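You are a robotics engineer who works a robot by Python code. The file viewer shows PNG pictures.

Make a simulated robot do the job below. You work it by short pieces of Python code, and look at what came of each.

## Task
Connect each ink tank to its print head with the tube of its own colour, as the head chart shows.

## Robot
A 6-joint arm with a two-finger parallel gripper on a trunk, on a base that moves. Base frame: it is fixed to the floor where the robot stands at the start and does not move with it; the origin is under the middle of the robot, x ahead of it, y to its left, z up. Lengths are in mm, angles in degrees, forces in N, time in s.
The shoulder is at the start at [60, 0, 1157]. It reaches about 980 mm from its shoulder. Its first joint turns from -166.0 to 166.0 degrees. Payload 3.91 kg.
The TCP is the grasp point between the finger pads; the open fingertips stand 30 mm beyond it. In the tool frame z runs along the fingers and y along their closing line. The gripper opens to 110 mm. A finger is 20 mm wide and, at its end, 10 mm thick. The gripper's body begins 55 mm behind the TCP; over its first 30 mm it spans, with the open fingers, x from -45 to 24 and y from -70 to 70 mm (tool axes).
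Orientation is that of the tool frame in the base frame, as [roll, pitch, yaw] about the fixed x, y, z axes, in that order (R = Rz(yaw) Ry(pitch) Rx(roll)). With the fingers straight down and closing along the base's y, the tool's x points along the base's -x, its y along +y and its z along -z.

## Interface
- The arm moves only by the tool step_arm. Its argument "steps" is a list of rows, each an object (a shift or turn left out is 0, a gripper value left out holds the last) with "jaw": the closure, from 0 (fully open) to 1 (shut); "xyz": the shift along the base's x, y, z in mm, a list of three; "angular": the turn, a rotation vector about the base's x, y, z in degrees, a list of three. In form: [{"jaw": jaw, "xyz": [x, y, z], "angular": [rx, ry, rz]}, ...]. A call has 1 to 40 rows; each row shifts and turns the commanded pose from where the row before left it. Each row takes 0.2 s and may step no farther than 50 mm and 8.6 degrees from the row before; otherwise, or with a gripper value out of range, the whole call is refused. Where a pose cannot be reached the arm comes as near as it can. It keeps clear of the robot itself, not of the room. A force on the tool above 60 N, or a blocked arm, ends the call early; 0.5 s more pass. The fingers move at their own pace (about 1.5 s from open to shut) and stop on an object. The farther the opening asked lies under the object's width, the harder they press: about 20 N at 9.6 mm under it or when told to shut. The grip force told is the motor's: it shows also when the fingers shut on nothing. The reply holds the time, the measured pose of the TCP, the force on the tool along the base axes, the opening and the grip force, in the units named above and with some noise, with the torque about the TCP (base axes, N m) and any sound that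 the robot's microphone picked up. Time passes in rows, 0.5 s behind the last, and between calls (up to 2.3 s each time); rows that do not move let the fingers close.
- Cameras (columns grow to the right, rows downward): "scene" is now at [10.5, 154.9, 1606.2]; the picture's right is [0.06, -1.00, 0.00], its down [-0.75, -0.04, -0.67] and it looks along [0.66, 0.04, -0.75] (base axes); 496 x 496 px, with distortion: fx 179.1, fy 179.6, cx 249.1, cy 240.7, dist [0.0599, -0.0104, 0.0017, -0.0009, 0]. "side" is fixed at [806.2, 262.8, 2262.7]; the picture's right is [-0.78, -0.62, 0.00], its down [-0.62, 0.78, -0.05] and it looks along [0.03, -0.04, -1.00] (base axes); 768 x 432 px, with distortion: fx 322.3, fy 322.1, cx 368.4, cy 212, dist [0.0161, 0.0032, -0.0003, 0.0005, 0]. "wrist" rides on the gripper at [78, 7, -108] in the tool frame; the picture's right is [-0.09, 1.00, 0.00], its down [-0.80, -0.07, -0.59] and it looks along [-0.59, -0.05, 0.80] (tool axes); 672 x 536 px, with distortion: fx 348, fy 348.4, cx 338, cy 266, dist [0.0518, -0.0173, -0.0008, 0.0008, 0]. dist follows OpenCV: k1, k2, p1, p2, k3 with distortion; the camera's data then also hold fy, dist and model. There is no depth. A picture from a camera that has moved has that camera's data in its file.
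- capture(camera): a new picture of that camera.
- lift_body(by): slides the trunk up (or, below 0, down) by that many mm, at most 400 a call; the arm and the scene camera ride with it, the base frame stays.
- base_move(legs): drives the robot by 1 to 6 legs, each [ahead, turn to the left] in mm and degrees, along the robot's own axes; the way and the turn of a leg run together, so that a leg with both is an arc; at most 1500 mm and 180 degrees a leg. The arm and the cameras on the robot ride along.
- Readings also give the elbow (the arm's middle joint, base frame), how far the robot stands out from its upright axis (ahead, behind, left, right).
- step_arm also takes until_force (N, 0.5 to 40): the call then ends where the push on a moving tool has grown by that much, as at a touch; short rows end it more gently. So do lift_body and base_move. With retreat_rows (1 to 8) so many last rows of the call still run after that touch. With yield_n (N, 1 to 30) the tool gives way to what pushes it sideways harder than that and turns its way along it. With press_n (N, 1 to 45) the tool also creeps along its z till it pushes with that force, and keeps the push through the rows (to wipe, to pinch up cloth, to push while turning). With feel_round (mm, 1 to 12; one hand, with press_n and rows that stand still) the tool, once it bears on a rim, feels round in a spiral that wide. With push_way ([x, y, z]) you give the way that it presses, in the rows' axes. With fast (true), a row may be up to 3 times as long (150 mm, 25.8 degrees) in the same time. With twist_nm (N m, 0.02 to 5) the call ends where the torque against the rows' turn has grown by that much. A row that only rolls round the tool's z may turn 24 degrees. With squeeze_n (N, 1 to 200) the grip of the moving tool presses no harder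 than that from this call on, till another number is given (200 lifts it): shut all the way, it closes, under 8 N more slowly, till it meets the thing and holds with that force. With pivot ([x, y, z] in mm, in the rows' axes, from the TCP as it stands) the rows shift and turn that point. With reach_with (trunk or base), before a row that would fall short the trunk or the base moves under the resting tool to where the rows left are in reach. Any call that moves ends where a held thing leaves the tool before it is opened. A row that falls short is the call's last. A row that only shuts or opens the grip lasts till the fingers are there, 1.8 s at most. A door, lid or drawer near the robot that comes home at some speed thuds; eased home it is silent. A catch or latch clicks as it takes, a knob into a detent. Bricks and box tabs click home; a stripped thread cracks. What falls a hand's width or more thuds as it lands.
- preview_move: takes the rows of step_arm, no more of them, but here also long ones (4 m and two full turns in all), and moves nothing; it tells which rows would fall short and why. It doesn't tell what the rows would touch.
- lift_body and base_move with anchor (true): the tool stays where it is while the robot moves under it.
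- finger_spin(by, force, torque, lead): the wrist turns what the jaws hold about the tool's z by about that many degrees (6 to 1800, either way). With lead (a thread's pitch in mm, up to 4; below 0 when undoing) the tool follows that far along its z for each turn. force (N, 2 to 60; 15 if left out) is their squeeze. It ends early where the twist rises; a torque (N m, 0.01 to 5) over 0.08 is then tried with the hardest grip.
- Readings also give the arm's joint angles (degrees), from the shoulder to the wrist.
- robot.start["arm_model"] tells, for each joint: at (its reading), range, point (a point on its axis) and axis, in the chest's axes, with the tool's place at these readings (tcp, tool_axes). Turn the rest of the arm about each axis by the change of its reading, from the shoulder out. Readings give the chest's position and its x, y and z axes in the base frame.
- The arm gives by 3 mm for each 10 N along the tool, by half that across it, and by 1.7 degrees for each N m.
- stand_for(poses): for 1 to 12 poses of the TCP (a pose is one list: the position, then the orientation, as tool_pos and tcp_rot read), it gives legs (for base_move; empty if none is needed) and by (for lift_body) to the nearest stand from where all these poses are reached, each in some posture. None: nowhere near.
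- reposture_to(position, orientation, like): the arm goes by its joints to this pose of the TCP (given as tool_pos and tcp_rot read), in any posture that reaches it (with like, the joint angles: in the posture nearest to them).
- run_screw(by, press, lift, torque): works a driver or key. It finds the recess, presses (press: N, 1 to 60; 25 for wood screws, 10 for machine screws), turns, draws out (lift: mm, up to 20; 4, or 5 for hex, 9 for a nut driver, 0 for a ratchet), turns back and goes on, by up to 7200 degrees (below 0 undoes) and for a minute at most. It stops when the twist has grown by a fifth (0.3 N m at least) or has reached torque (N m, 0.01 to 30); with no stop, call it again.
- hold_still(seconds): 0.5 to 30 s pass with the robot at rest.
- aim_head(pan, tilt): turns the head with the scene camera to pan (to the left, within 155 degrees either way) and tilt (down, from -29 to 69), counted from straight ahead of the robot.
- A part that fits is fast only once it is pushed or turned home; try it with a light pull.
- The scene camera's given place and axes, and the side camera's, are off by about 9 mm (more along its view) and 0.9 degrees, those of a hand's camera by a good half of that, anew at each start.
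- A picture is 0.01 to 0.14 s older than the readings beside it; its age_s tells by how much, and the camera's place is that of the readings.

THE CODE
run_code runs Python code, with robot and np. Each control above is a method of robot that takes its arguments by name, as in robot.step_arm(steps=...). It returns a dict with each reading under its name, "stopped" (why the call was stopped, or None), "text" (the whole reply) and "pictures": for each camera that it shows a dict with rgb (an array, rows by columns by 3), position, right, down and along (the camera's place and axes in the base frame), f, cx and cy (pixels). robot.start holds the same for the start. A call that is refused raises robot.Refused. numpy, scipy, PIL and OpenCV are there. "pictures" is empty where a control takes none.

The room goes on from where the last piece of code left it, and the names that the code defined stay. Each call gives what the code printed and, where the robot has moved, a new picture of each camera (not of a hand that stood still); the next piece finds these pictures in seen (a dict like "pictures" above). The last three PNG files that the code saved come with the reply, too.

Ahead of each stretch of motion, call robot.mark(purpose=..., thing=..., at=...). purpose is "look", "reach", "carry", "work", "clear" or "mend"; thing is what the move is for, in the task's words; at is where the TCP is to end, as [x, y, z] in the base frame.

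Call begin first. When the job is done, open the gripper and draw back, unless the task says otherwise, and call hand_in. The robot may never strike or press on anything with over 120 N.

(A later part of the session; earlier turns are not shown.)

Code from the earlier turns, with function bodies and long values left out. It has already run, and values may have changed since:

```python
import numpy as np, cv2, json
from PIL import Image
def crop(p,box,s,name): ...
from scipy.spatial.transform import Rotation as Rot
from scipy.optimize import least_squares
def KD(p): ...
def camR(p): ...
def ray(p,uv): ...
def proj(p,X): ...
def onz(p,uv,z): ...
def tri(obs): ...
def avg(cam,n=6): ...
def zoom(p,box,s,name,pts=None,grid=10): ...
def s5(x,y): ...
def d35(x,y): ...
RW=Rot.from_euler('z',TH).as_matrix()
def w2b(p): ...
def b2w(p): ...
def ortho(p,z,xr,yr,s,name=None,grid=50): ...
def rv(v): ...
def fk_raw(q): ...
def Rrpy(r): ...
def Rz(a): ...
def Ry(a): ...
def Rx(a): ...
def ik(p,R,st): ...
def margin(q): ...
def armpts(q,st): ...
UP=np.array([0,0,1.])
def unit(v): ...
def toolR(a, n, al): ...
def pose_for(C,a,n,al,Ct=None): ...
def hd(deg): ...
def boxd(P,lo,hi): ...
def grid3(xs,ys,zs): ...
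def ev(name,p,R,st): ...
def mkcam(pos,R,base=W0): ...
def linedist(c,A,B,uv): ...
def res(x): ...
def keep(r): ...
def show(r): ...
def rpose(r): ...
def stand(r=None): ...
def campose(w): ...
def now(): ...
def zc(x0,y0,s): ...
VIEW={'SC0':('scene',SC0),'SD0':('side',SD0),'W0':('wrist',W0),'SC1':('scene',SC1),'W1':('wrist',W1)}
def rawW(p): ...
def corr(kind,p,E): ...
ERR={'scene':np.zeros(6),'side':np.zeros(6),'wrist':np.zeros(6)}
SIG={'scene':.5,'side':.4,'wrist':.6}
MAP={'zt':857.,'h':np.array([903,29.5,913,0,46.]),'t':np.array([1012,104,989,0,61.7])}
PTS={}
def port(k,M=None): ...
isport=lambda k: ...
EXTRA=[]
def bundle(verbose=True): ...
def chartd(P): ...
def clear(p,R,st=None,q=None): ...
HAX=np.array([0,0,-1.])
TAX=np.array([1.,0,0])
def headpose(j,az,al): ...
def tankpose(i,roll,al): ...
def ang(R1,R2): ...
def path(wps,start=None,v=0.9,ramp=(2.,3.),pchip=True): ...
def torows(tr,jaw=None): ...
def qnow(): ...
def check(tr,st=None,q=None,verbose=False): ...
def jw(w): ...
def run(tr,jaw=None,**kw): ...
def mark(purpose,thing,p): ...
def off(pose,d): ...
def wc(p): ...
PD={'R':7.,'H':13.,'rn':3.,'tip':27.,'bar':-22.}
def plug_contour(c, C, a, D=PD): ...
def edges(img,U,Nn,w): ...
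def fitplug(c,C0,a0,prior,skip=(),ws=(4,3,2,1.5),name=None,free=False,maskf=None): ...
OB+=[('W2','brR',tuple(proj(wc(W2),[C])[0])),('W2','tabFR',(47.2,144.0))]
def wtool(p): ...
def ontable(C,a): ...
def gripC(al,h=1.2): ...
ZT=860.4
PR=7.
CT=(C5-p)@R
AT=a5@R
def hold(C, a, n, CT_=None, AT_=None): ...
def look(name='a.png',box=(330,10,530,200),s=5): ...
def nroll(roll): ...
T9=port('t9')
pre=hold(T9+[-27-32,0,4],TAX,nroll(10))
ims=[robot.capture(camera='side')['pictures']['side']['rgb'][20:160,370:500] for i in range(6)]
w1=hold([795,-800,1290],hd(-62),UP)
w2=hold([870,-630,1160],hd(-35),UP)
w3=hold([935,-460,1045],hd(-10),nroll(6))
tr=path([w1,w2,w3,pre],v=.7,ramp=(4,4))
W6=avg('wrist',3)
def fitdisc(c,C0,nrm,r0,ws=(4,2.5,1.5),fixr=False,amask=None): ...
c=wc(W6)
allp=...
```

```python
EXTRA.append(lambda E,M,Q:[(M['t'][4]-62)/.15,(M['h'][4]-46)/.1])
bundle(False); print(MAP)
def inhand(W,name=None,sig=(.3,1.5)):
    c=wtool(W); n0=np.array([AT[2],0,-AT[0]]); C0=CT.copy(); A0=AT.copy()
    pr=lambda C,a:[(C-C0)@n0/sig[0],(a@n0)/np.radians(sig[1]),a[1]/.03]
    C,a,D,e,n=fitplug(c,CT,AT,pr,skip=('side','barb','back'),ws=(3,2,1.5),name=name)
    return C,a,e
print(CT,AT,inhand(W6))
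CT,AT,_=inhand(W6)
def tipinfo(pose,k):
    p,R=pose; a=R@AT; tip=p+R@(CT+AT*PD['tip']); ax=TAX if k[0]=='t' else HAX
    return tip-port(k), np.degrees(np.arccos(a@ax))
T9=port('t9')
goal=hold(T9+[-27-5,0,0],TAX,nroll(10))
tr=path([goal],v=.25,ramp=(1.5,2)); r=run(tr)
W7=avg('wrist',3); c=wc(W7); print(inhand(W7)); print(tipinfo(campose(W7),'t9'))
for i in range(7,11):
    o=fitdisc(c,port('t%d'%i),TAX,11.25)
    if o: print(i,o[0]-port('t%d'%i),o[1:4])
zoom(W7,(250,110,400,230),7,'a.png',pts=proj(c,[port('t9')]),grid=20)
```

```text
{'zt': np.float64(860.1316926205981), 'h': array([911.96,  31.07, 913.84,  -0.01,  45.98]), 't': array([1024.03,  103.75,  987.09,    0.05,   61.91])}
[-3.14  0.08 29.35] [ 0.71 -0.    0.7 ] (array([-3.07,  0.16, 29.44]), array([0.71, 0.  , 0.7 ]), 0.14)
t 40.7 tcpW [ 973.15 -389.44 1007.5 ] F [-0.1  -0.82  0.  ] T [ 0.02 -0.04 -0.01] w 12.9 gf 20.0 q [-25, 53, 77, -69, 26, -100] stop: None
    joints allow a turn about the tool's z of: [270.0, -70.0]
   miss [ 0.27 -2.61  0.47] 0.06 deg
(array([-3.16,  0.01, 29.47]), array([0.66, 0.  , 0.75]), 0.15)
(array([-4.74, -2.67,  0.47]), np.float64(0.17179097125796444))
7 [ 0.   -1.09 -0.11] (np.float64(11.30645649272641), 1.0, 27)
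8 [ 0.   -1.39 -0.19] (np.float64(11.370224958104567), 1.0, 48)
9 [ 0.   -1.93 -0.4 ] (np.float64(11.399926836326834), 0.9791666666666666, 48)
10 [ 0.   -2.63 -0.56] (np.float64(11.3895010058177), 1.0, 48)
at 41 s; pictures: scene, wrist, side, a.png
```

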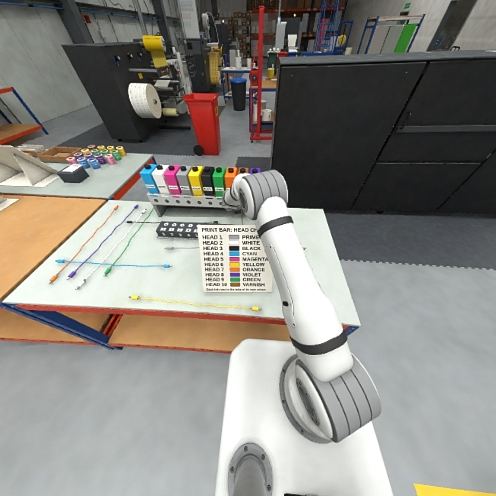

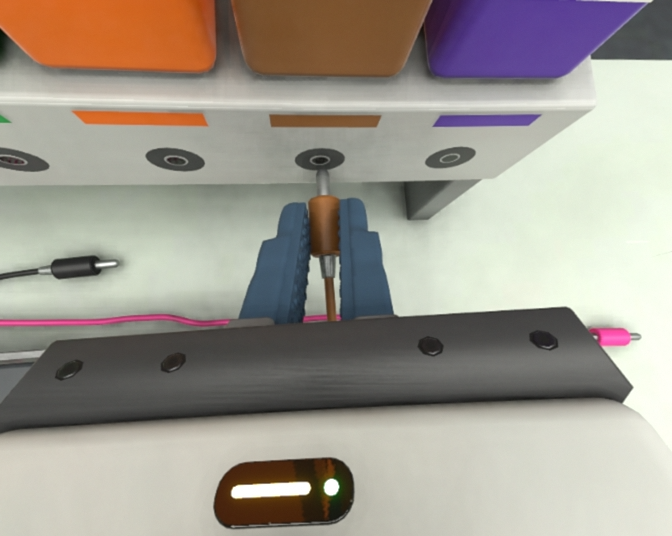

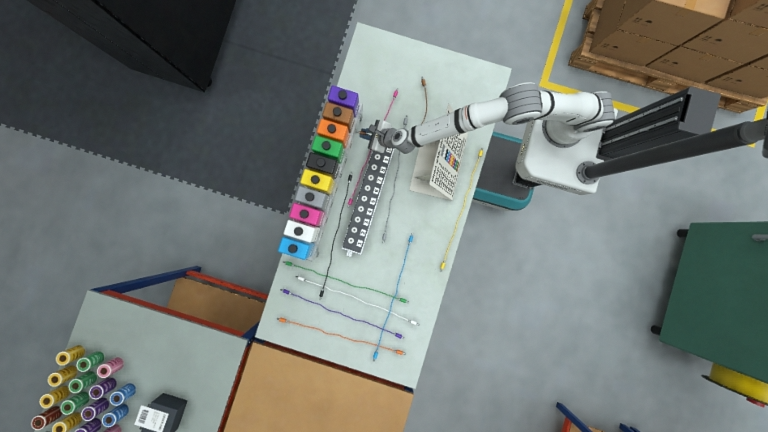

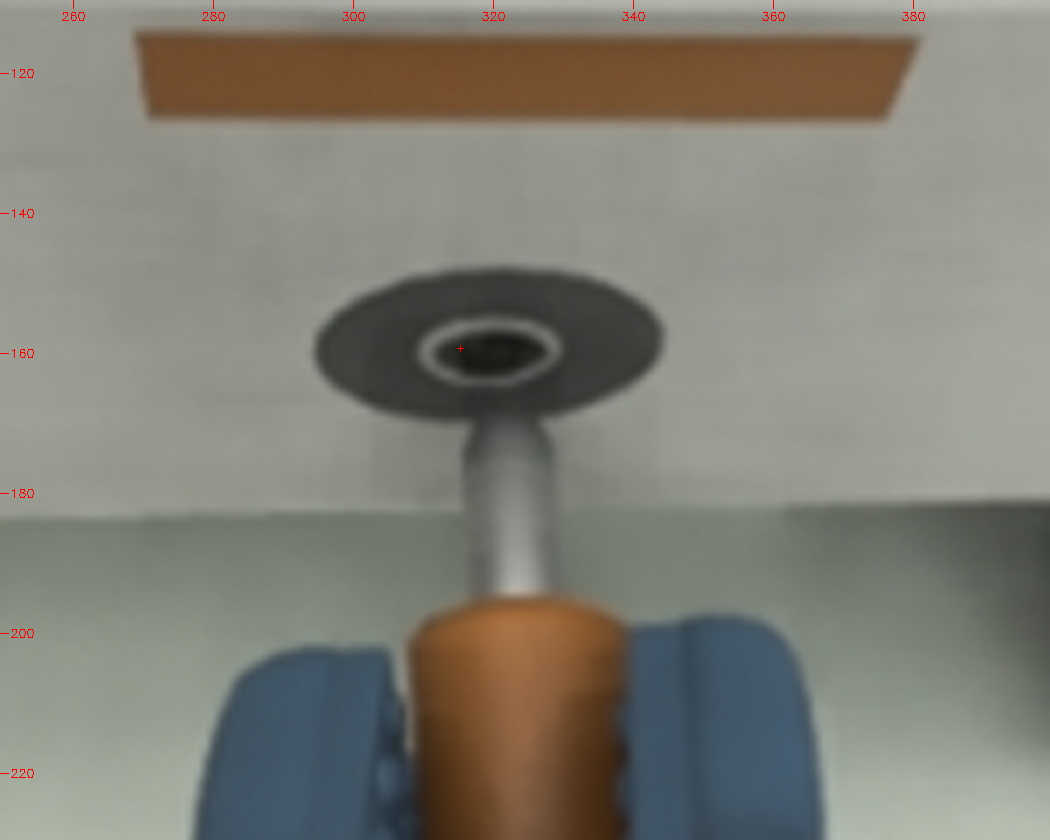

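```python
MAP['t']=np.array([1024.1,103.9,987.0,0.03,62.]); MAP['h']=np.array([912.,31.1,913.8,0.0,46.])
RD={'t':11.3,'h':12.}
def shiftcam(c,x):
    return mkcam(c['position']+x[:3],rv(x[3:6])@camR(c),c)
def relocate(W,keys,name=None,amask=None,verbose=True,rsig=.05):
    c=wc(W); obs=[]; allp=[]
    for k in keys:
        nrm=TAX if k[0]=='t' else HAX; u=proj(c,[port(k)])[0]
        if not(5<u[0]<667 and 5<u[1]<320): continue
        o=fitdisc(c,port(k),nrm,RD[k[0]],ws=(5,2.5,1.5),amask=amask)
        if o is None: continue
        if verbose: print('  ',k,o[0]-port(k),'r %.2f good %.2f n %d'%o[1:4])
        if o[2]>.7 and abs(o[1]-RD[k[0]])<.6:
            obs.append((k,proj(c,[o[0]])[0],o[1]/np.linalg.norm(o[0]-c['position']),o[2]*o[3]/48)); allp+=list(o[4][::3])
    def res(x):
        cc=shiftcam(c,x); r=[x[:3]/1.2,x[3:]/.12]
        for k,u,rr,wt in obs:
            r+=[(proj(cc,[port(k)])[0]-u)/.15*wt,[(rr*np.linalg.norm(port(k)-cc['position'])-RD[k[0]])/rsig*wt]]
        return np.concatenate(r)
    s=least_squares(res,np.zeros(6)); cc=shiftcam(c,s.x)
    wt=wtool(W); R=camR(cc)@camR(wt).T; p=cc['position']-R@wt['position']
    if verbose: print('   shift',s.x,'n',len(obs),'res',np.abs(s.fun).max().round(1))
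    return (p,R),cc,allp
pose,cc,_=relocate(W7,['t7','t8','t9','t10']); d,e=tipinfo(pose,'t9'); print(d,e)
print(tipinfo(relocate(W6,['t7','t8','t9','t10'])[0],'t9'))
mark('work','varnish tube into its tank',hold(port('t9')-[12.3,0,0],TAX,nroll(10))[0])
rows=[{'xyz':w2b([1.5,-d[1],-d[2]]).tolist()}]+[{'xyz':w2b([2.5,0,0]).tolist()}]*9
r=keep(robot.step_arm(steps=rows,until_force=8)); show(r)
W8=avg('wrist',3); pose,cc,_=relocate(W8,['t7','t8','t10']); print(tipinfo(pose,'t9'),inhand(W8))
zoom(W8,(250,130,400,280),6,'a.png',pts=proj(cc,[port('t9')]),grid=20)
```

```text
t7 [ 0.   -0.8   0.09] r 11.28 good 1.00 n 27
   t8 [ 0.   -0.97  0.06] r 11.36 good 1.00 n 48
   t9 [ 0.   -1.34 -0.09] r 11.38 good 0.98 n 48
   t10 [ 0.   -1.85 -0.2 ] r 11.37 good 1.00 n 48
   shift [ 0.44  0.95 -0.89  0.07 -0.    0.08] n 4 res 0.8
[-4.18 -0.87 -0.35] 0.09372842248769091
   t7 [0.   0.32 0.16] r 11.30 good 1.00 n 37
   t8 [0.   0.45 0.21] r 11.27 good 1.00 n 48
   t9 [0.   0.58 0.24] r 11.27 good 1.00 n 48
   t10 [0.   0.78 0.3 ] r 11.25 good 1.00 n 48
   shift [-0.25 -0.49  0.18 -0.    0.   -0.03] n 4 res 0.4
(array([-35.32,  -0.01,   7.03]), np.float64(0.45333094288252523))
t 43.0 tcpW [ 987.79 -388.44 1009.4 ] F [-1.46 -0.72  2.3 ] T [-0.06 -0.04 -0.03] w 12.9 gf 20.0 q [-24, 55, 73, -66, 27, -104] stop: stopped in row 9: the force on the tool changed by as much as was asked; the commanded pose now lies on the row's line, as far along as the tool got
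    joints allow a turn about the tool's z of: [270.0, -70.0]
    stopped in row 9: the force on the tool changed by as much as was asked; the commanded pose now lies on the row's line, as far along as the tool got
   t7 [ 0.   -0.78  1.02] r 11.18 good 1.00 n 28
   t8 [ 0.   -0.4   0.99] r 11.23 good 1.00 n 48
   t10 [0.   0.15 0.81] r 11.23 good 1.00 n 48
   shift [-0.25  0.08 -0.17  0.01  0.01  0.03] n 3 res 0.7
(array([ 8.95, -0.12,  1.04]), np.float64(0.3174435101814096)) (array([-3.22, -0.76, 29.34]), array([0.71, 0.  , 0.7 ]), 0.53)
at 43 s; pictures: scene, wrist, side, a.png
```

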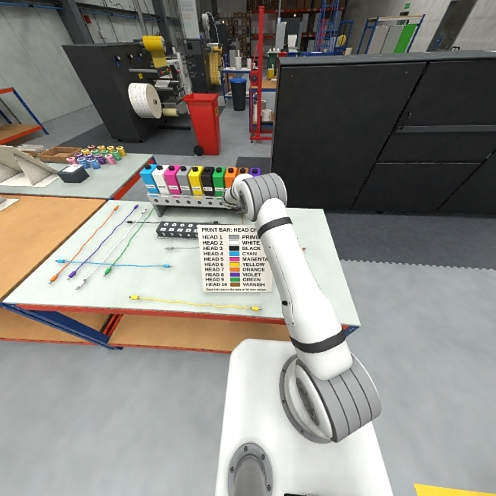

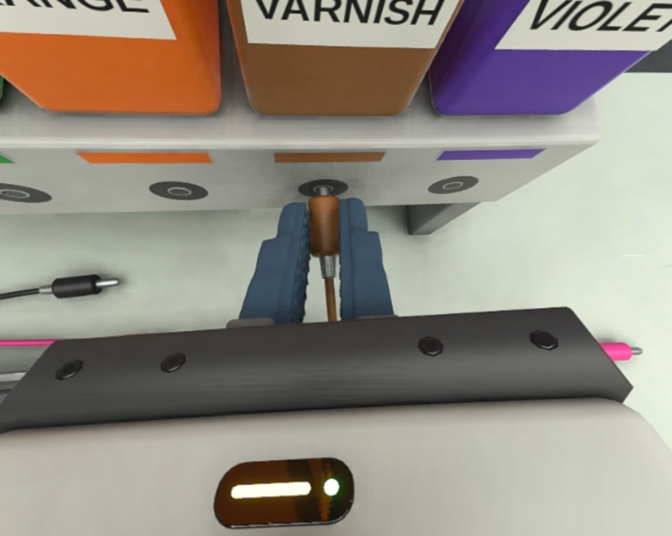

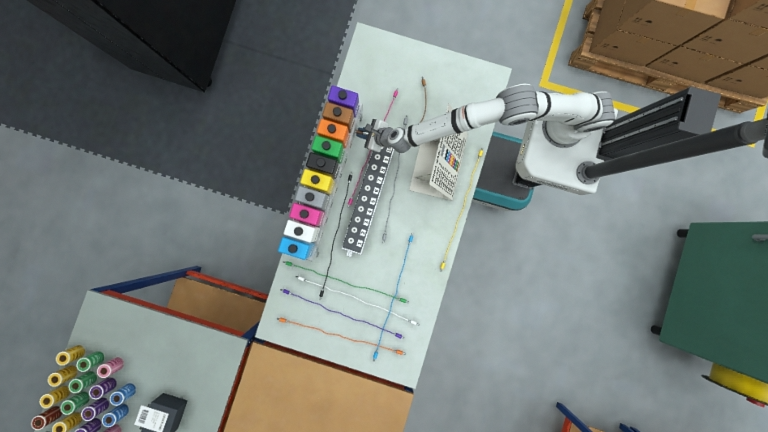

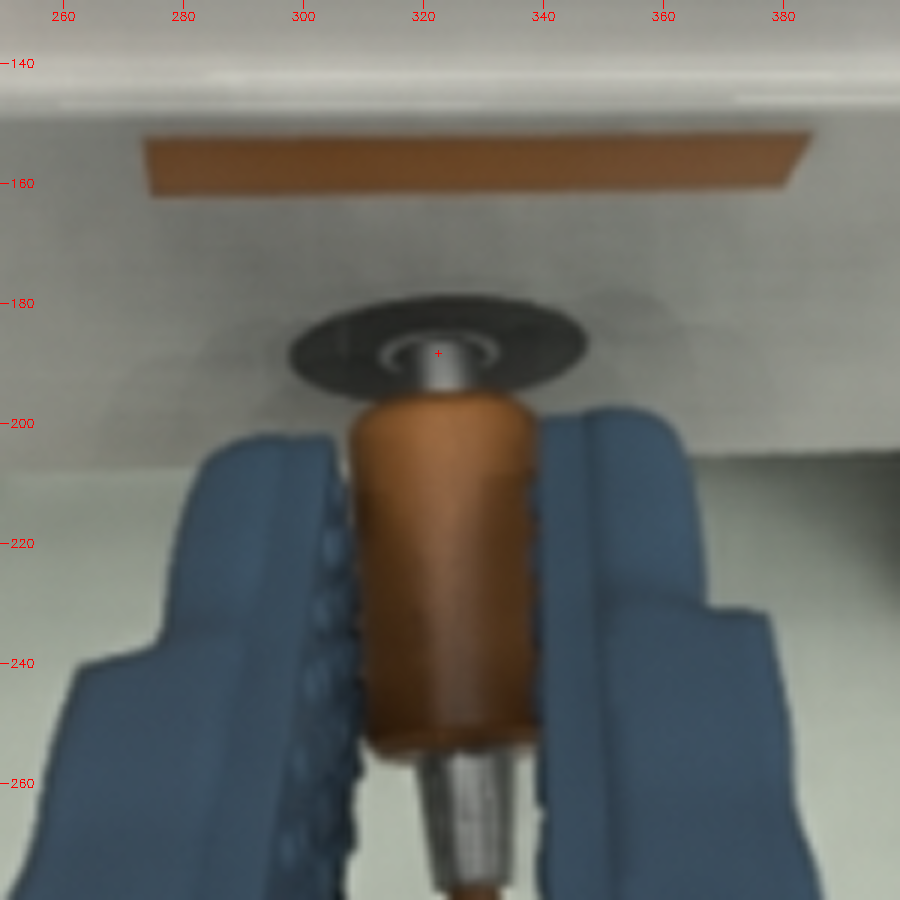

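```python
rows=[{'xyz':w2b([2,0,0]).tolist()}]*7
r=keep(robot.step_arm(steps=rows,until_force=20)); show(r)
W9=avg('wrist',3); pose,cc,_=relocate(W9,['t7','t8','t10']); print(tipinfo(pose,'t9'))
zoom(W9,(250,130,400,280),6,'a.png',pts=proj(cc,[port('t9')]),grid=20)
```

```text
t 44.7 tcpW [ 992.9  -387.42 1011.9 ] F [-19.08  -0.57   3.5 ] T [ 0.    0.43 -0.13] w 13.0 gf 20.0 q [-24, 56, 71, -61, 28, -109] stop: None
    joints allow a turn about the tool's z of: [280.0, -60.0]
    heard: snap
   t7 [ 0.    3.05 -4.46] r 11.70 good 1.00 n 28
   t8 [ 0.    1.11 -4.19] r 11.61 good 1.00 n 48
   t10 [ 0.   -2.16 -3.53] r 11.55 good 1.00 n 48
   shift [ 1.27  0.22 -0.25  0.03 -0.03 -0.08] n 3 res 1.1
(array([14.22, -0.03,  1.  ]), np.float64(0.7682914628807567))
at 45 s; pictures: scene, wrist, side, a.png
```

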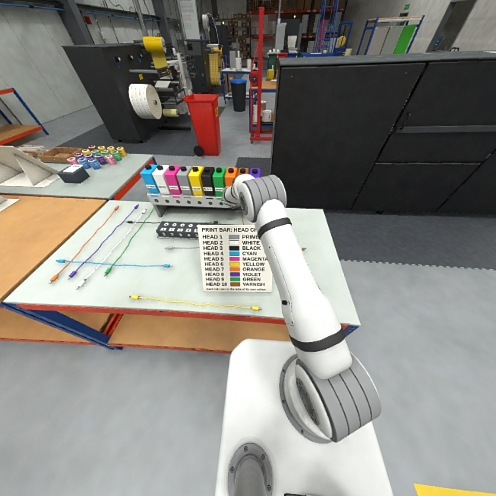

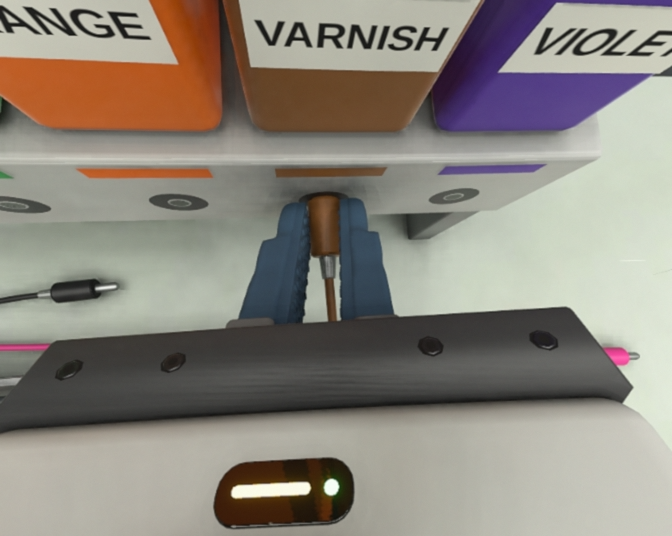

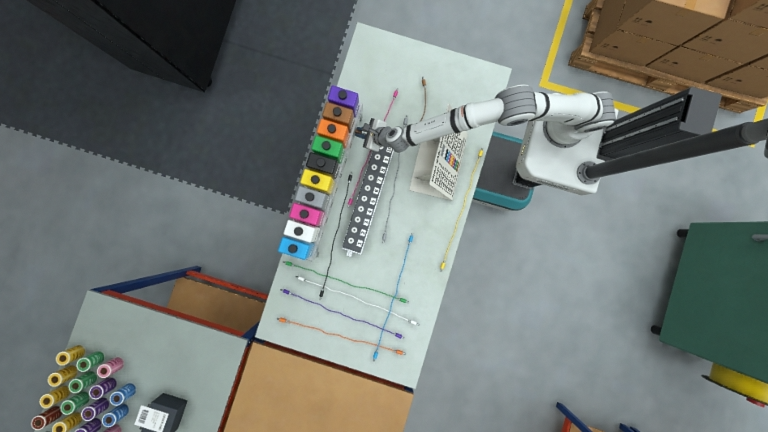

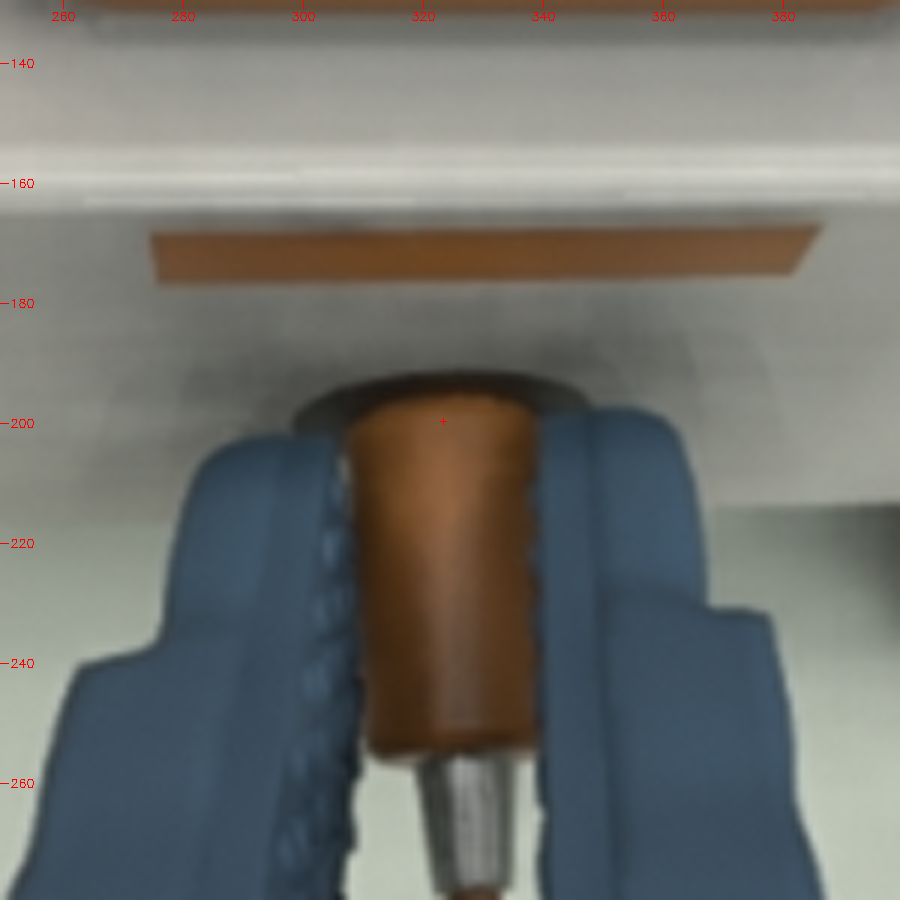

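```python
rows=[{'xyz':w2b([-5.5,0,0.2]).tolist()}]*2+[{}]
r=keep(robot.step_arm(steps=rows)); show(r)
W10=avg('wrist',2); pose,cc,_=relocate(W10,['t7','t8','t10'],verbose=False); print(tipinfo(pose,'t9'))
def sdc(p): return corr('side',p,ERR)
def topview(name='a.png',xr=(450,1190),yr=(-910,560),s=1.0,z=None):
    p=avg('side',3); ortho_w(sdc(p),ZT+7 if z is None else z,xr,yr,s,name); return p
def ortho_w(c,z,xr,yr,s,name,grid=50):
    cb=mkcam(w2b(c['position']),RW@camR(c),c); return ortho(cb,z,xr,yr,s,name,grid)
SD=topview(xr=(650,1100),yr=(-900,-300),s=2)
```

```text
t 45.4 tcpW [ 992.61 -387.62 1011.4 ] F [ 0.91 -0.14  0.9 ] T [ 0.    0.01 -0.02] w 12.9 gf 20.0 q [-24, 56, 72, -65, 27, -106] stop: None
    joints allow a turn about the tool's z of: [280.0, -60.0]
(array([14.16, -0.03,  1.15]), np.float64(0.03713062186498846))
at 45 s; pictures: scene, wrist, side, a.png
```

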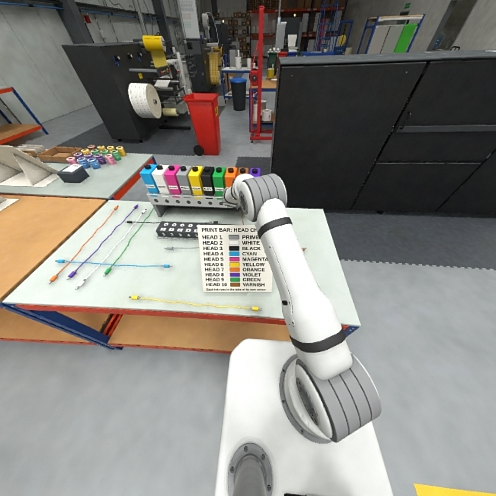

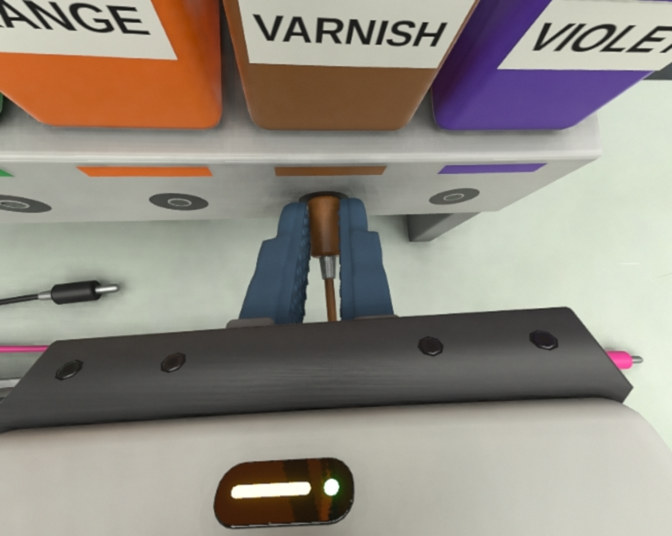

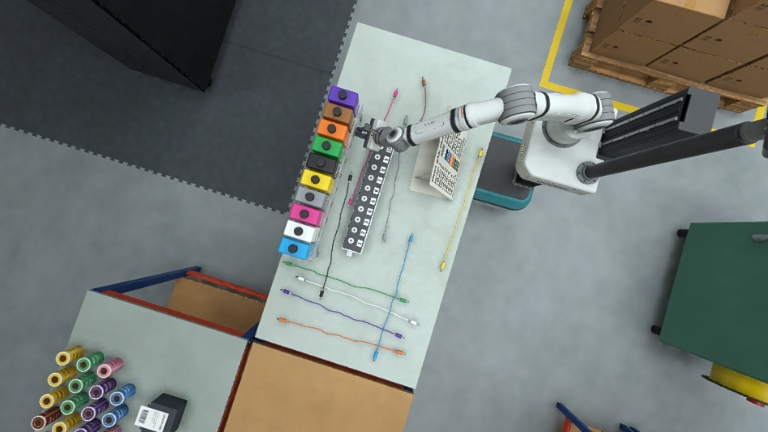

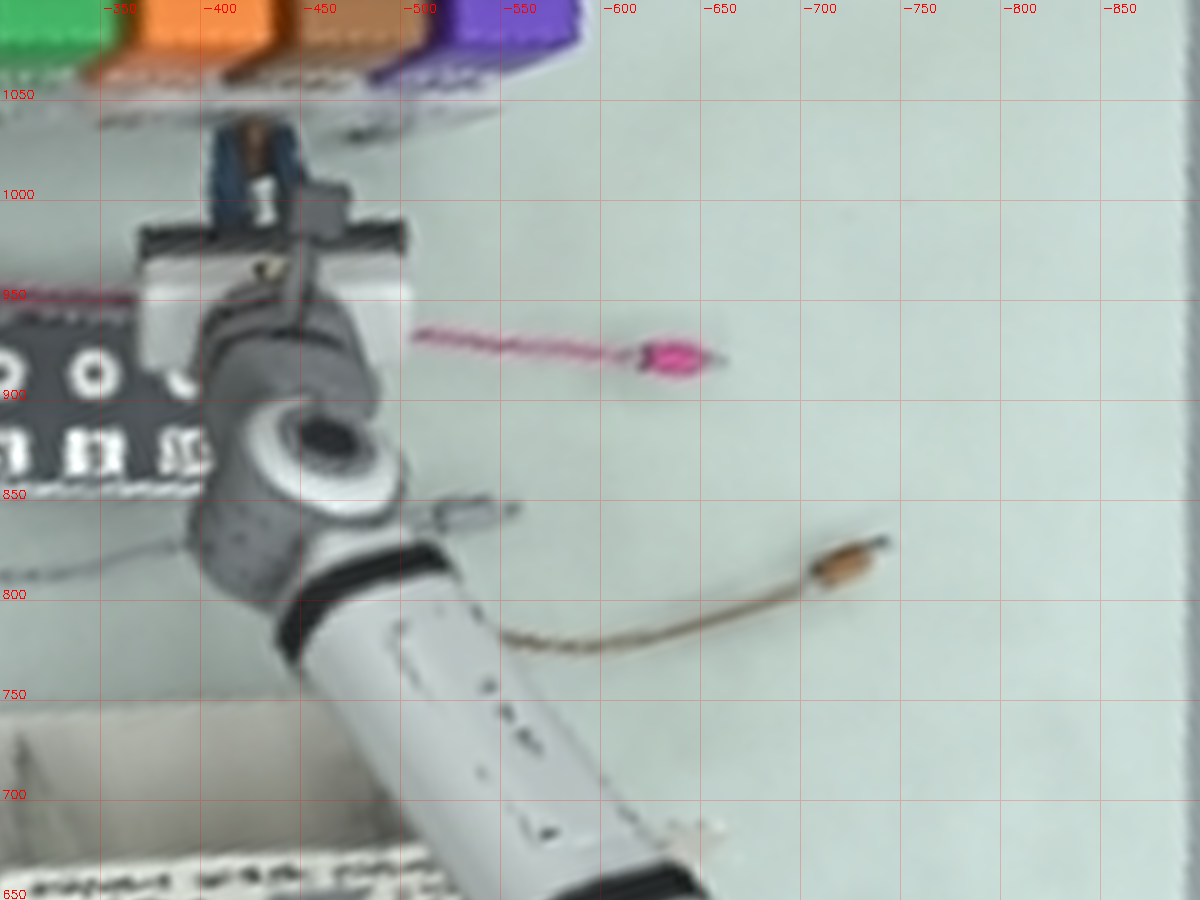

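```python
st=stand(); print(st)
Bc=np.array([818,-720,ZT+7])
for al in (45,50,55,60):
    for yaw in (-67,-80,-90,-100):
        p,R=pose_for(Bc,hd(yaw),UP,al); s=ik(p,R,st); print(al,yaw,s[0].round(),clear(p,R,st,s[0]))
for al in (45,50,55,60):
    for az in (-80,-90,-105):
        p,R=headpose(10,az,al); s=ik(p,R,st); print('h',al,az,s[0].round(),clear(p,R,st,s[0]))
```

```text
(np.float64(184.632856520005), np.float64(-649.3005454281271), 0.8999999999999986, np.float64(1155.9))
45 -67 [ -8.  53. 105. -82.  44. -31.] (-31, 'wrist-chart')
45 -80 [ -8.  56.  97. -66.  51. -36.] (-23, 'fore-chart')
45 -90 [ -8.  58.  91. -57.  57. -37.] (-12, 'fore-chart')
45 -100 [ -8.  61.  85. -49.  63. -37.] (0, 'fore-chart')
50 -67 [ -6.  52. 105. -77.  39. -37.] (-16, 'wrist-chart')
50 -80 [ -7.  54.  98. -62.  46. -40.] (-8, 'fore-chart')
50 -90 [ -7.  57.  92. -54.  52. -40.] (0, 'fore-chart')
50 -100 [ -6.  59.  86. -46.  59. -40.] (11, 'fore-chart')
55 -67 [ -5.  51. 104. -71.  35. -44.] (0, 'wrist-chart')
55 -80 [ -5.  53.  98. -58.  43. -45.] (6, 'fore-chart')
55 -90 [ -5.  55.  93. -50.  48. -45.] (13, 'fore-chart')
55 -100 [ -5.  57.  88. -43.  54. -43.] (23, 'fore-chart')
60 -67 [ -3.  50. 104. -63.  32. -53.] (17, 'wrist-chart')
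60 -80 [ -4.  52.  98. -52.  39. -52.] (22, 'fore-chart')
60 -90 [ -4.  54.  94. -45.  45. -49.] (28, 'fore-chart')
60 -100 [ -3.  56.  89. -39.  50. -46.] (36, 'fore-chart')
h 45 -80 [  -7.   67.   59.   50.   66. -118.] (22, 'body-rack')
h 45 -90 [  -7.   62.   69.   57.   57. -118.] (31, 'fing-bar')
h 45 -105 [  -9.   57.   81.   68.   44. -118.] (31, 'fing-bar')
h 50 -80 [  -6.   68.   59.   55.   69. -121.] (21, 'body-rack')
h 50 -90 [  -6.   64.   69.   62.   60. -122.] (29, 'fing-bar')
h 50 -105 [  -7.   58.   82.   75.   47. -125.] (26, 'fore-chart')
h 55 -80 [  -5.   70.   58.   59.   72. -124.] (20, 'body-rack')
h 55 -90 [  -5.   65.   69.   67.   62. -126.] (26, 'fing-bar')
h 55 -105 [  -6.   59.   82.   82.   50. -131.] (21, 'fore-chart')
h 60 -80 [  -4.   72.   56.   63.   75. -126.] (20, 'body-rack')
h 60 -90 [  -4.   67.   68.   71.   66. -130.] (23, 'fing-bar')
h 60 -105 [  -6.   61.   83.   87.   54. -137.] (17, 'fore-chart')
at 45 s; pictures: none, as the robot has not moved
```

```python
r=keep(robot.step_arm(steps=[{'xyz':w2b([-1.7,0,0]).tolist()},{}])); show(r)
assert b2w(r['force'])[0]>2
p0=now()
g=pose_for(Bc,hd(-80),UP,60); hov=off(g,[0,12,55])
mark('clear','varnish tube',p0[0]+[-20,0,40])
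r=keep(robot.step_arm(steps=[{'xyz':w2b([2,0,0]).tolist(),'jaw':jw(36)},{}]))
p0=now()
w1=off(p0,[-18,-3,40]); w2=pose_for([915,-540,1060],hd(-38),UP,54); w3=pose_for([835,-690,985],hd(-74),UP,60)
tr=path([w1,w2,w3,hov],v=.85); check(tr)
mark('reach','varnish tube, loose end',g[0])
r=run(tr,jaw=jw(42))
W=avg('wrist',2); C,a,D,e,n=fitplug(wc(W),Bc,hd(-67),ontable,skip=('barb',),ws=(7,5,3,2,1.5),name='a.png'); print(C,a,e,n)
```

```text
t 45.9 tcpW [ 991.85 -389.58 1011.  ] F [6.79 0.38 1.5 ] T [-0.   -0.14  0.02] w 12.9 gf 20.1 q [-24, 55, 73, -66, 27, -105] stop: None
    joints allow a turn about the tool's z of: [270.0, -60.0]
rows 17 clear (31, 'wrist-chart', 16) joint margin 48 max dq 6 min|q6| 27 q end [ -5.  46.  99. -47.  43. -57.]
t 50.4 tcpW [ 815.3 -694.9  946.7] F [-0.48 -0.14 -0.9 ] T [ 0.02 -0.02 -0.03] w 42.3 gf 0.0 q [-4, 46, 99, -47, 43, -56] stop: None
    joints allow a turn about the tool's z of: [230.0, -110.0]
   miss [ 2.36 -1.86  1.21] 0.46 deg
[ 818.42 -721.66  867.41] [ 0.48 -0.88 -0.  ] 0.19 48
at 50 s; pictures: scene, wrist, side, a.png
```

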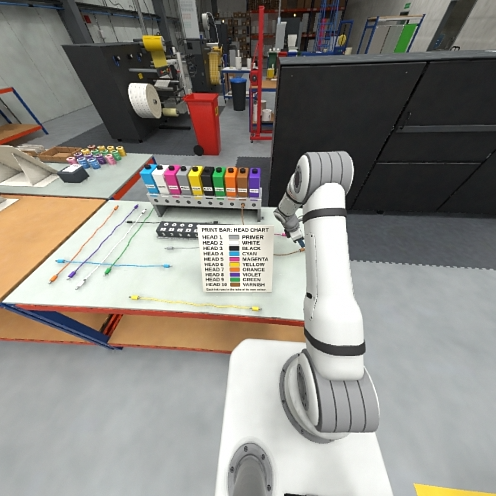

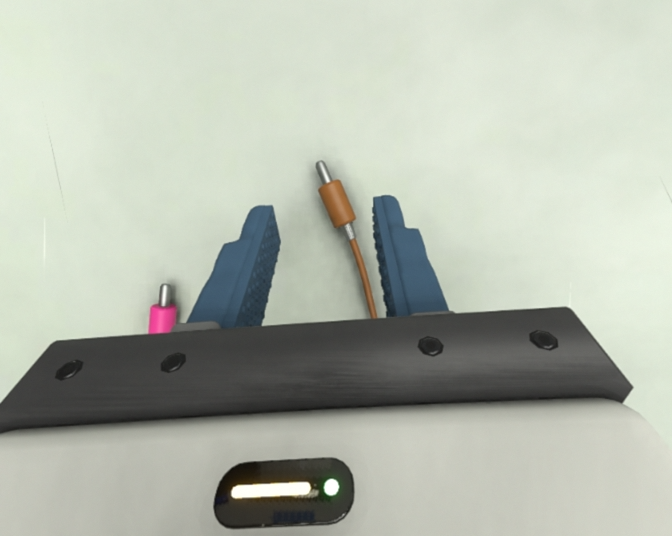

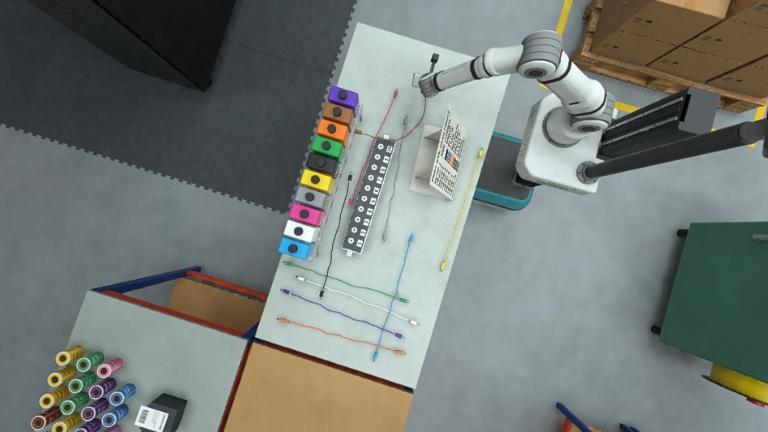

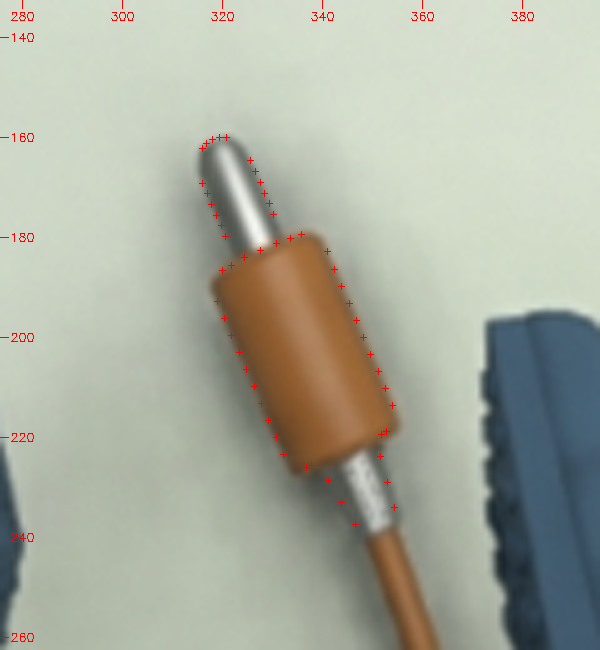

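```python
def grab(C,yaw,al,back=0.,wopen=None):
    global CT,AT
    g=pose_for(np.r_[C[:2],ZT+PR]-hd(yaw)*back,hd(yaw),UP,al); s=now()
    tgt=off(g,[0,0,4.5]); d=tgt[0]-s[0]; n=max(2,int(np.ceil(np.linalg.norm(d)/5)))
    rvv=np.degrees(Rot.from_matrix(g[1]@s[1].T).as_rotvec()); tr=[s]
    for i in range(1,n+1):
        t=i/n; u=min(1,t*1.3); u=u*(2-u)
        tr.append((s[0]+np.r_[d[:2]*u,d[2]*t],rv(rvv*u)@s[1]))
    rows=torows(tr,None if wopen is None else jw(wopen))+[{'xyz':[0,0,-1.3]}]*8+[{'xyz':[0,0,0.5],'jaw':jw(24)},{'jaw':1.0}]
    r=keep(robot.step_arm(steps=rows,until_force=2.5,retreat_rows=2)); show(r)
    W=avg('wrist',3); p,R=campose(W); cz=(p+R@[-10,0,30])[2]
    c=wtool(W); nt=UP@R; at=unit(np.cross([0,1,0],nt)); at*=np.sign(at[2])
    C0=gripC(al)+at*back; h0=np.array([-10,0,30.])@nt+HB0
    C0=C0+nt*(h0-C0@nt)
    Cn,an,D,e,k=fitplug(c,C0,at,lambda C,a:[(C@nt-h0)/.1,(a@nt)/.002,a[1]/.03],skip=('side','barb','back'),ws=(6,4,2.5,1.5),name='a.png')
    CT,AT=Cn,an
    print('corner z %.1f'%cz,'CT',CT,'AT',AT,'e',e,k,'front gap %.1f'%((CT+AT*12.3-np.array([10,0,30]))@AT))
    return W
HB0=5.3
W=grab(C,-72,60)
```

```text
t 55.2 tcpW [ 811.96 -706.9   891.3 ] F [-0.02  0.22  0.2 ] T [-0.01 -0.04  0.  ] w 13.4 gf 19.6 q [-3, 51, 102, -59, 34, -52] stop: None
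    joints allow a turn about the tool's z of: [220.0, -120.0]
    a touch in row 17; it went on from row 20
corner z 861.4 CT [ 0.79  0.2  30.11] AT [ 0.87 -0.01  0.5 ] e 0.13 24 front gap 4.4
at 55 s; pictures: scene, wrist, side, a.png
```

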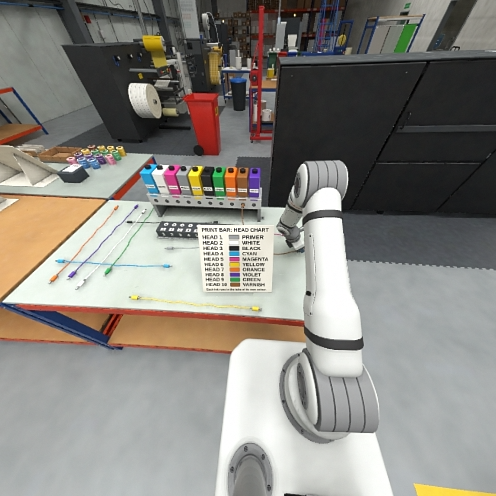

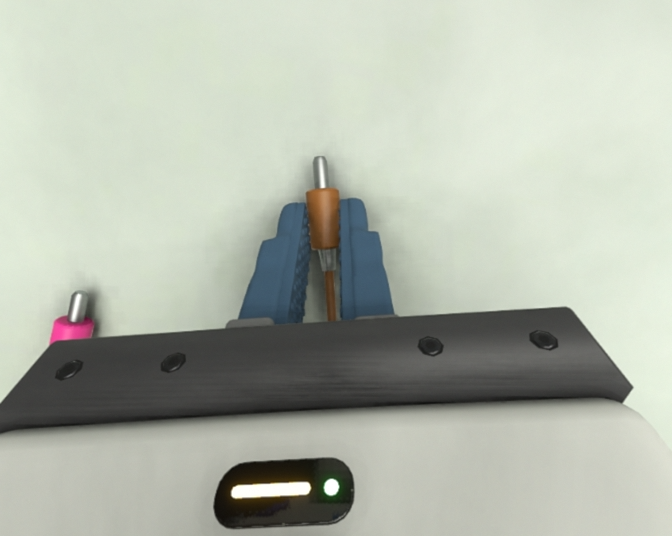

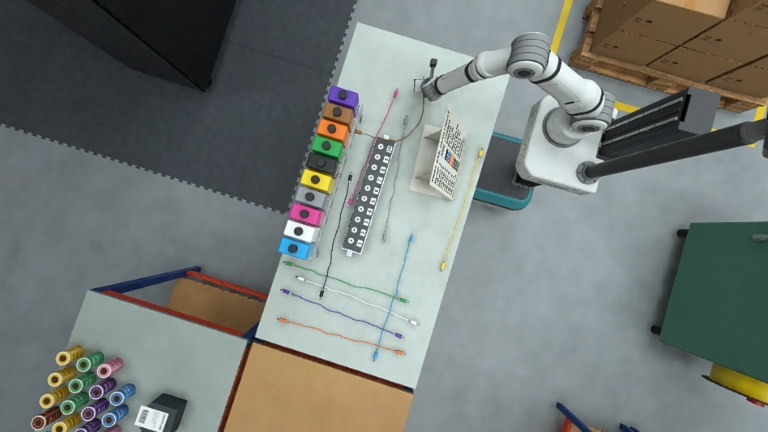

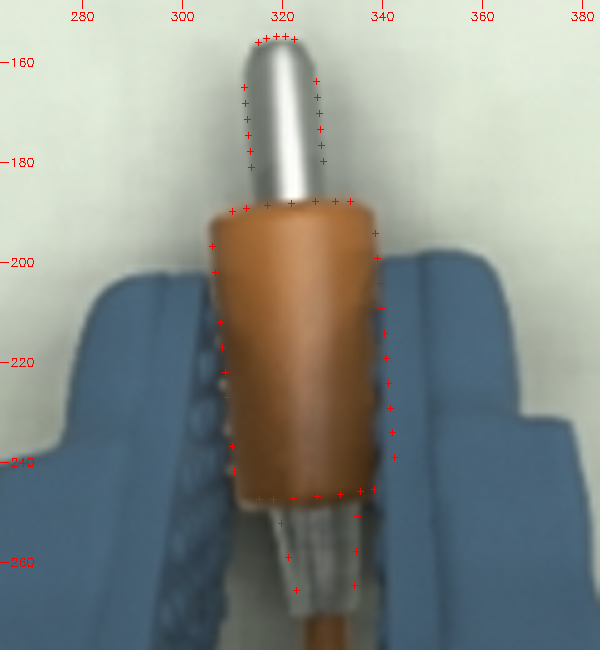

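```python
def slerp_pose(C,Ra,Rb,t):
    R=rv(np.degrees(Rot.from_matrix(Rb@Ra.T).as_rotvec())*t)@Ra
    return np.array(C,float)-R@CT,R
def plugC(pose): return pose[0]+pose[1]@CT
H=port('h10'); s=now(); fin=hold(H+[0,0,27+35],HAX,hd(-92)); c0=plugC(s)
wps=[slerp_pose(c0+[8,5,70],s[1],fin[1],.1),slerp_pose([870,-600,1030],s[1],fin[1],.55),slerp_pose([908,-430,1020],s[1],fin[1],.95),fin]
tr=path(wps,v=.8,ramp=(2,4)); check(tr)
mark('carry','varnish tube to head 10',hold(H+[0,0,12.3],HAX,hd(-92))[0])
r=run(tr)
W11=avg('wrist',3); c=wc(W11); print(inhand(W11))
zoom(W11,(200,30,460,300),4,'a.png',pts=proj(c,[port('h%d'%i) for i in range(1,11)]),grid=20); look('b.png',(300,60,480,220),5);
```

```text
rows 18 clear (26, 'wrist-chart', 0) joint margin 45 max dq 14 min|q6| 34 q end [  -4.   61.   72.   71.   65. -127.]
t 59.2 tcpW [ 910.26 -408.26  991.8 ] F [-0.78 -0.34 -0.1 ] T [ 0.01 -0.    0.  ] w 13.4 gf 19.8 q [-4, 61, 73, 72, 65, -127] stop: None
    joints allow a turn about the tool's z of: [300.0, -40.0]
   miss [ 0.46 -0.68 -0.1 ] 0.27 deg
(array([ 1.25, -0.01, 30.34]), array([0.87, 0.  , 0.49]), 0.15)
at 59 s; pictures: scene, wrist, side, a.png, b.png
```

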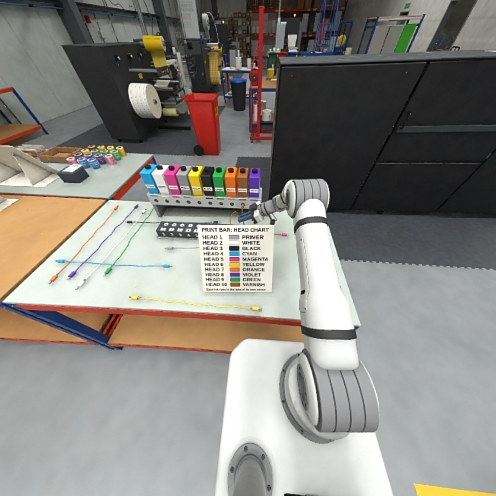

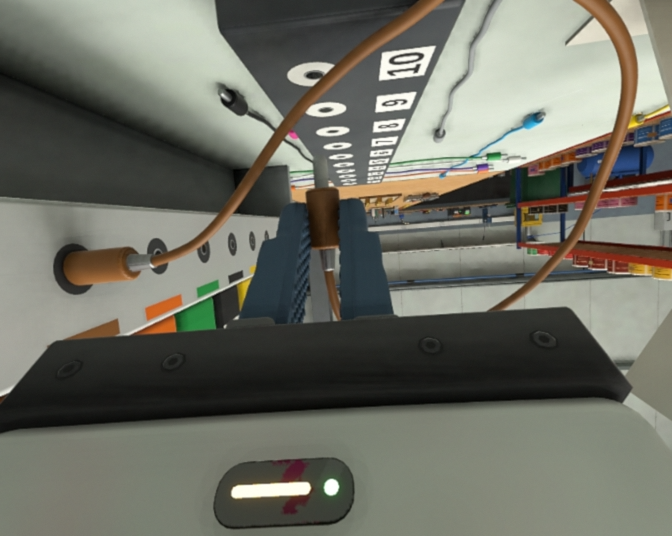

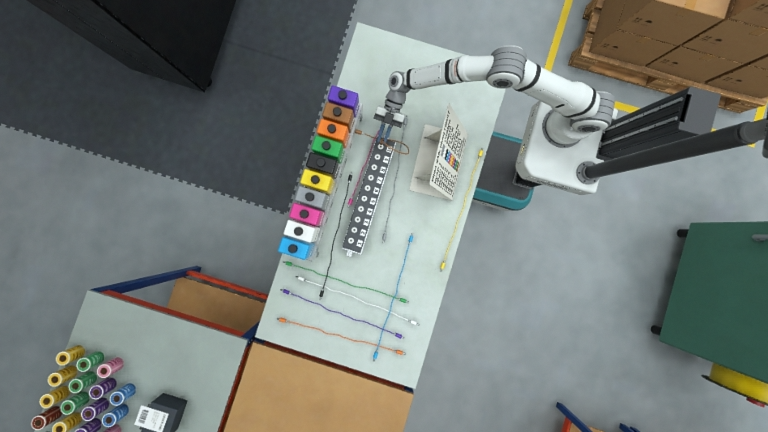

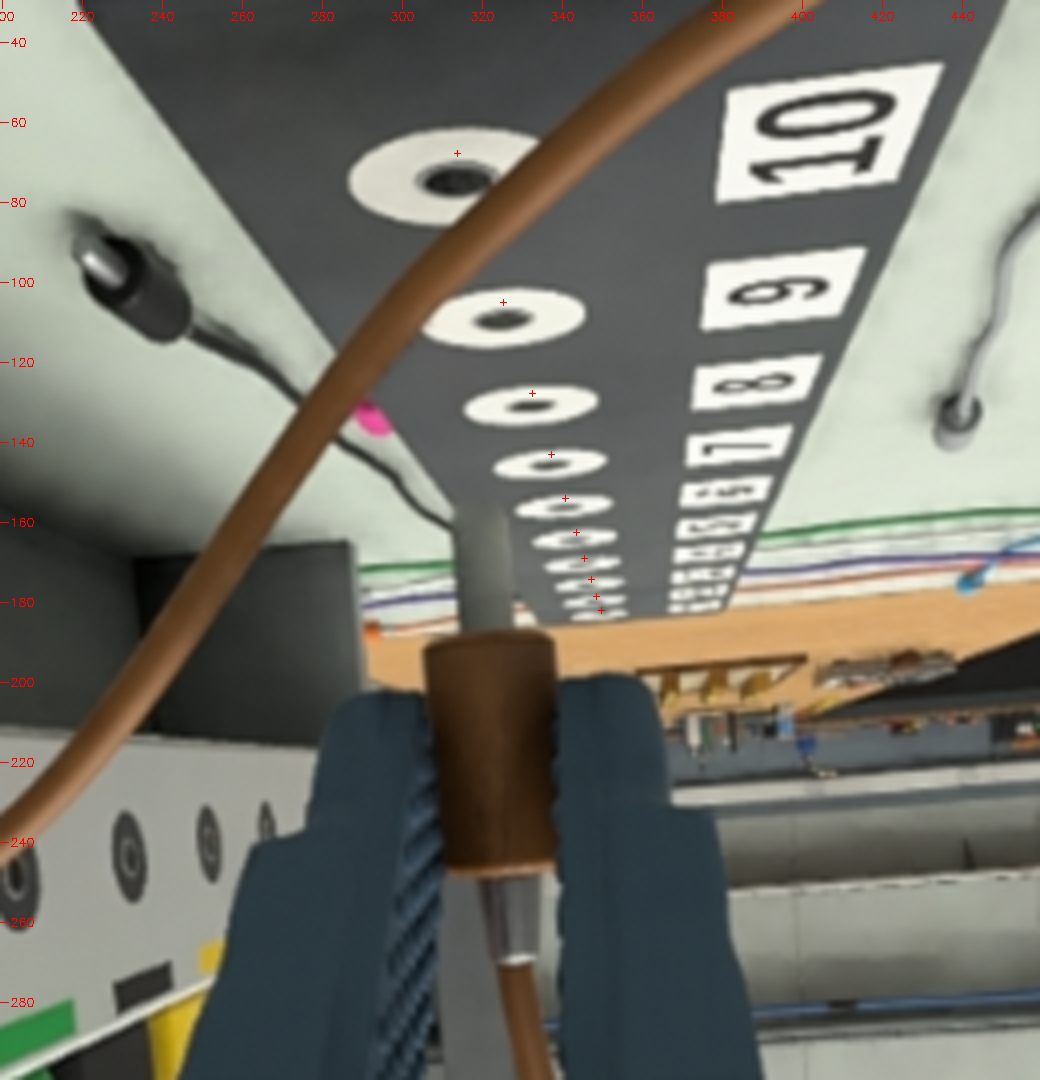

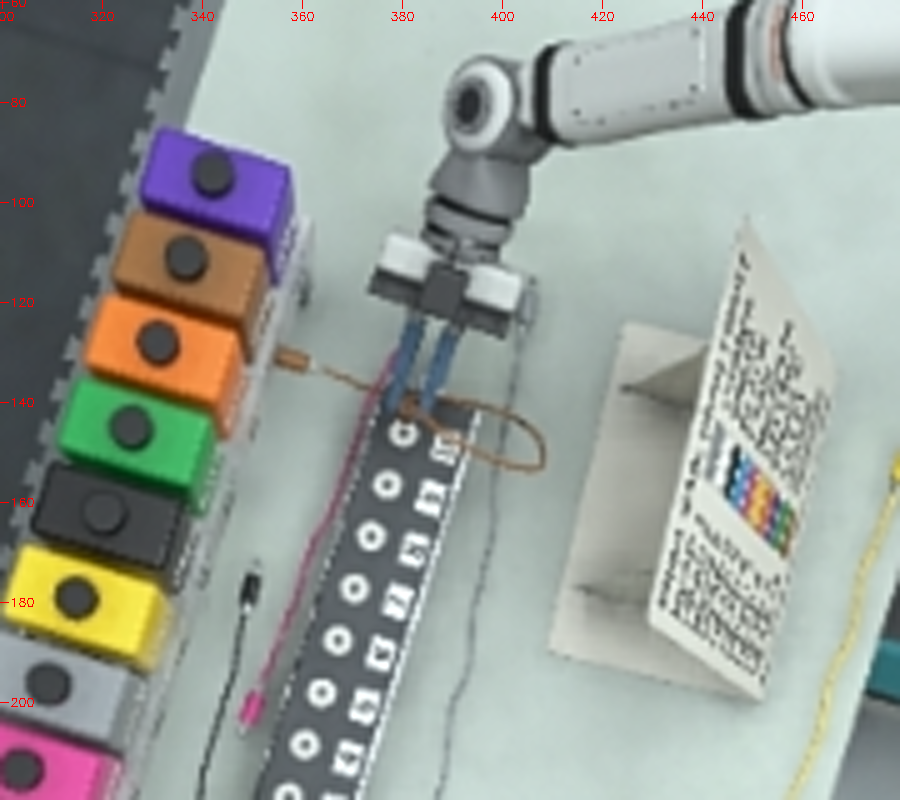

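```python
MAP['h'][2]=916.6
c=wc(W11); allp=[]
for j in range(10,4,-1):
    o=fitdisc(c,port('h%d'%j),HAX,12.5,ws=(3,2,1.5)); print(j,o[0]-port('h%d'%j),o[1:4]); allp+=list(o[4][::2])
zoom(W11,(270,50,370,170),8,'a.png',pts=allp,grid=20)
```

```text
10 [-0.38 -0.44  0.  ] (np.float64(11.714235050829465), 0.8095238095238095, 42)
9 [ 0.11 -1.65  0.  ] (np.float64(11.285870807338672), 0.875, 48)
8 [ 0.22 -2.66  0.  ] (np.float64(11.326094197575731), 1.0, 48)
7 [ 0.26 -3.73  0.  ] (np.float64(11.343520343815271), 1.0, 48)
6 [ 0.28 -5.06  0.  ] (np.float64(11.47401145117386), 1.0, 48)
5 [ 0.25 -5.83  0.  ] (np.float64(11.638951563483275), 0.9583333333333334, 48)
at 59 s; pictures: a.png
```

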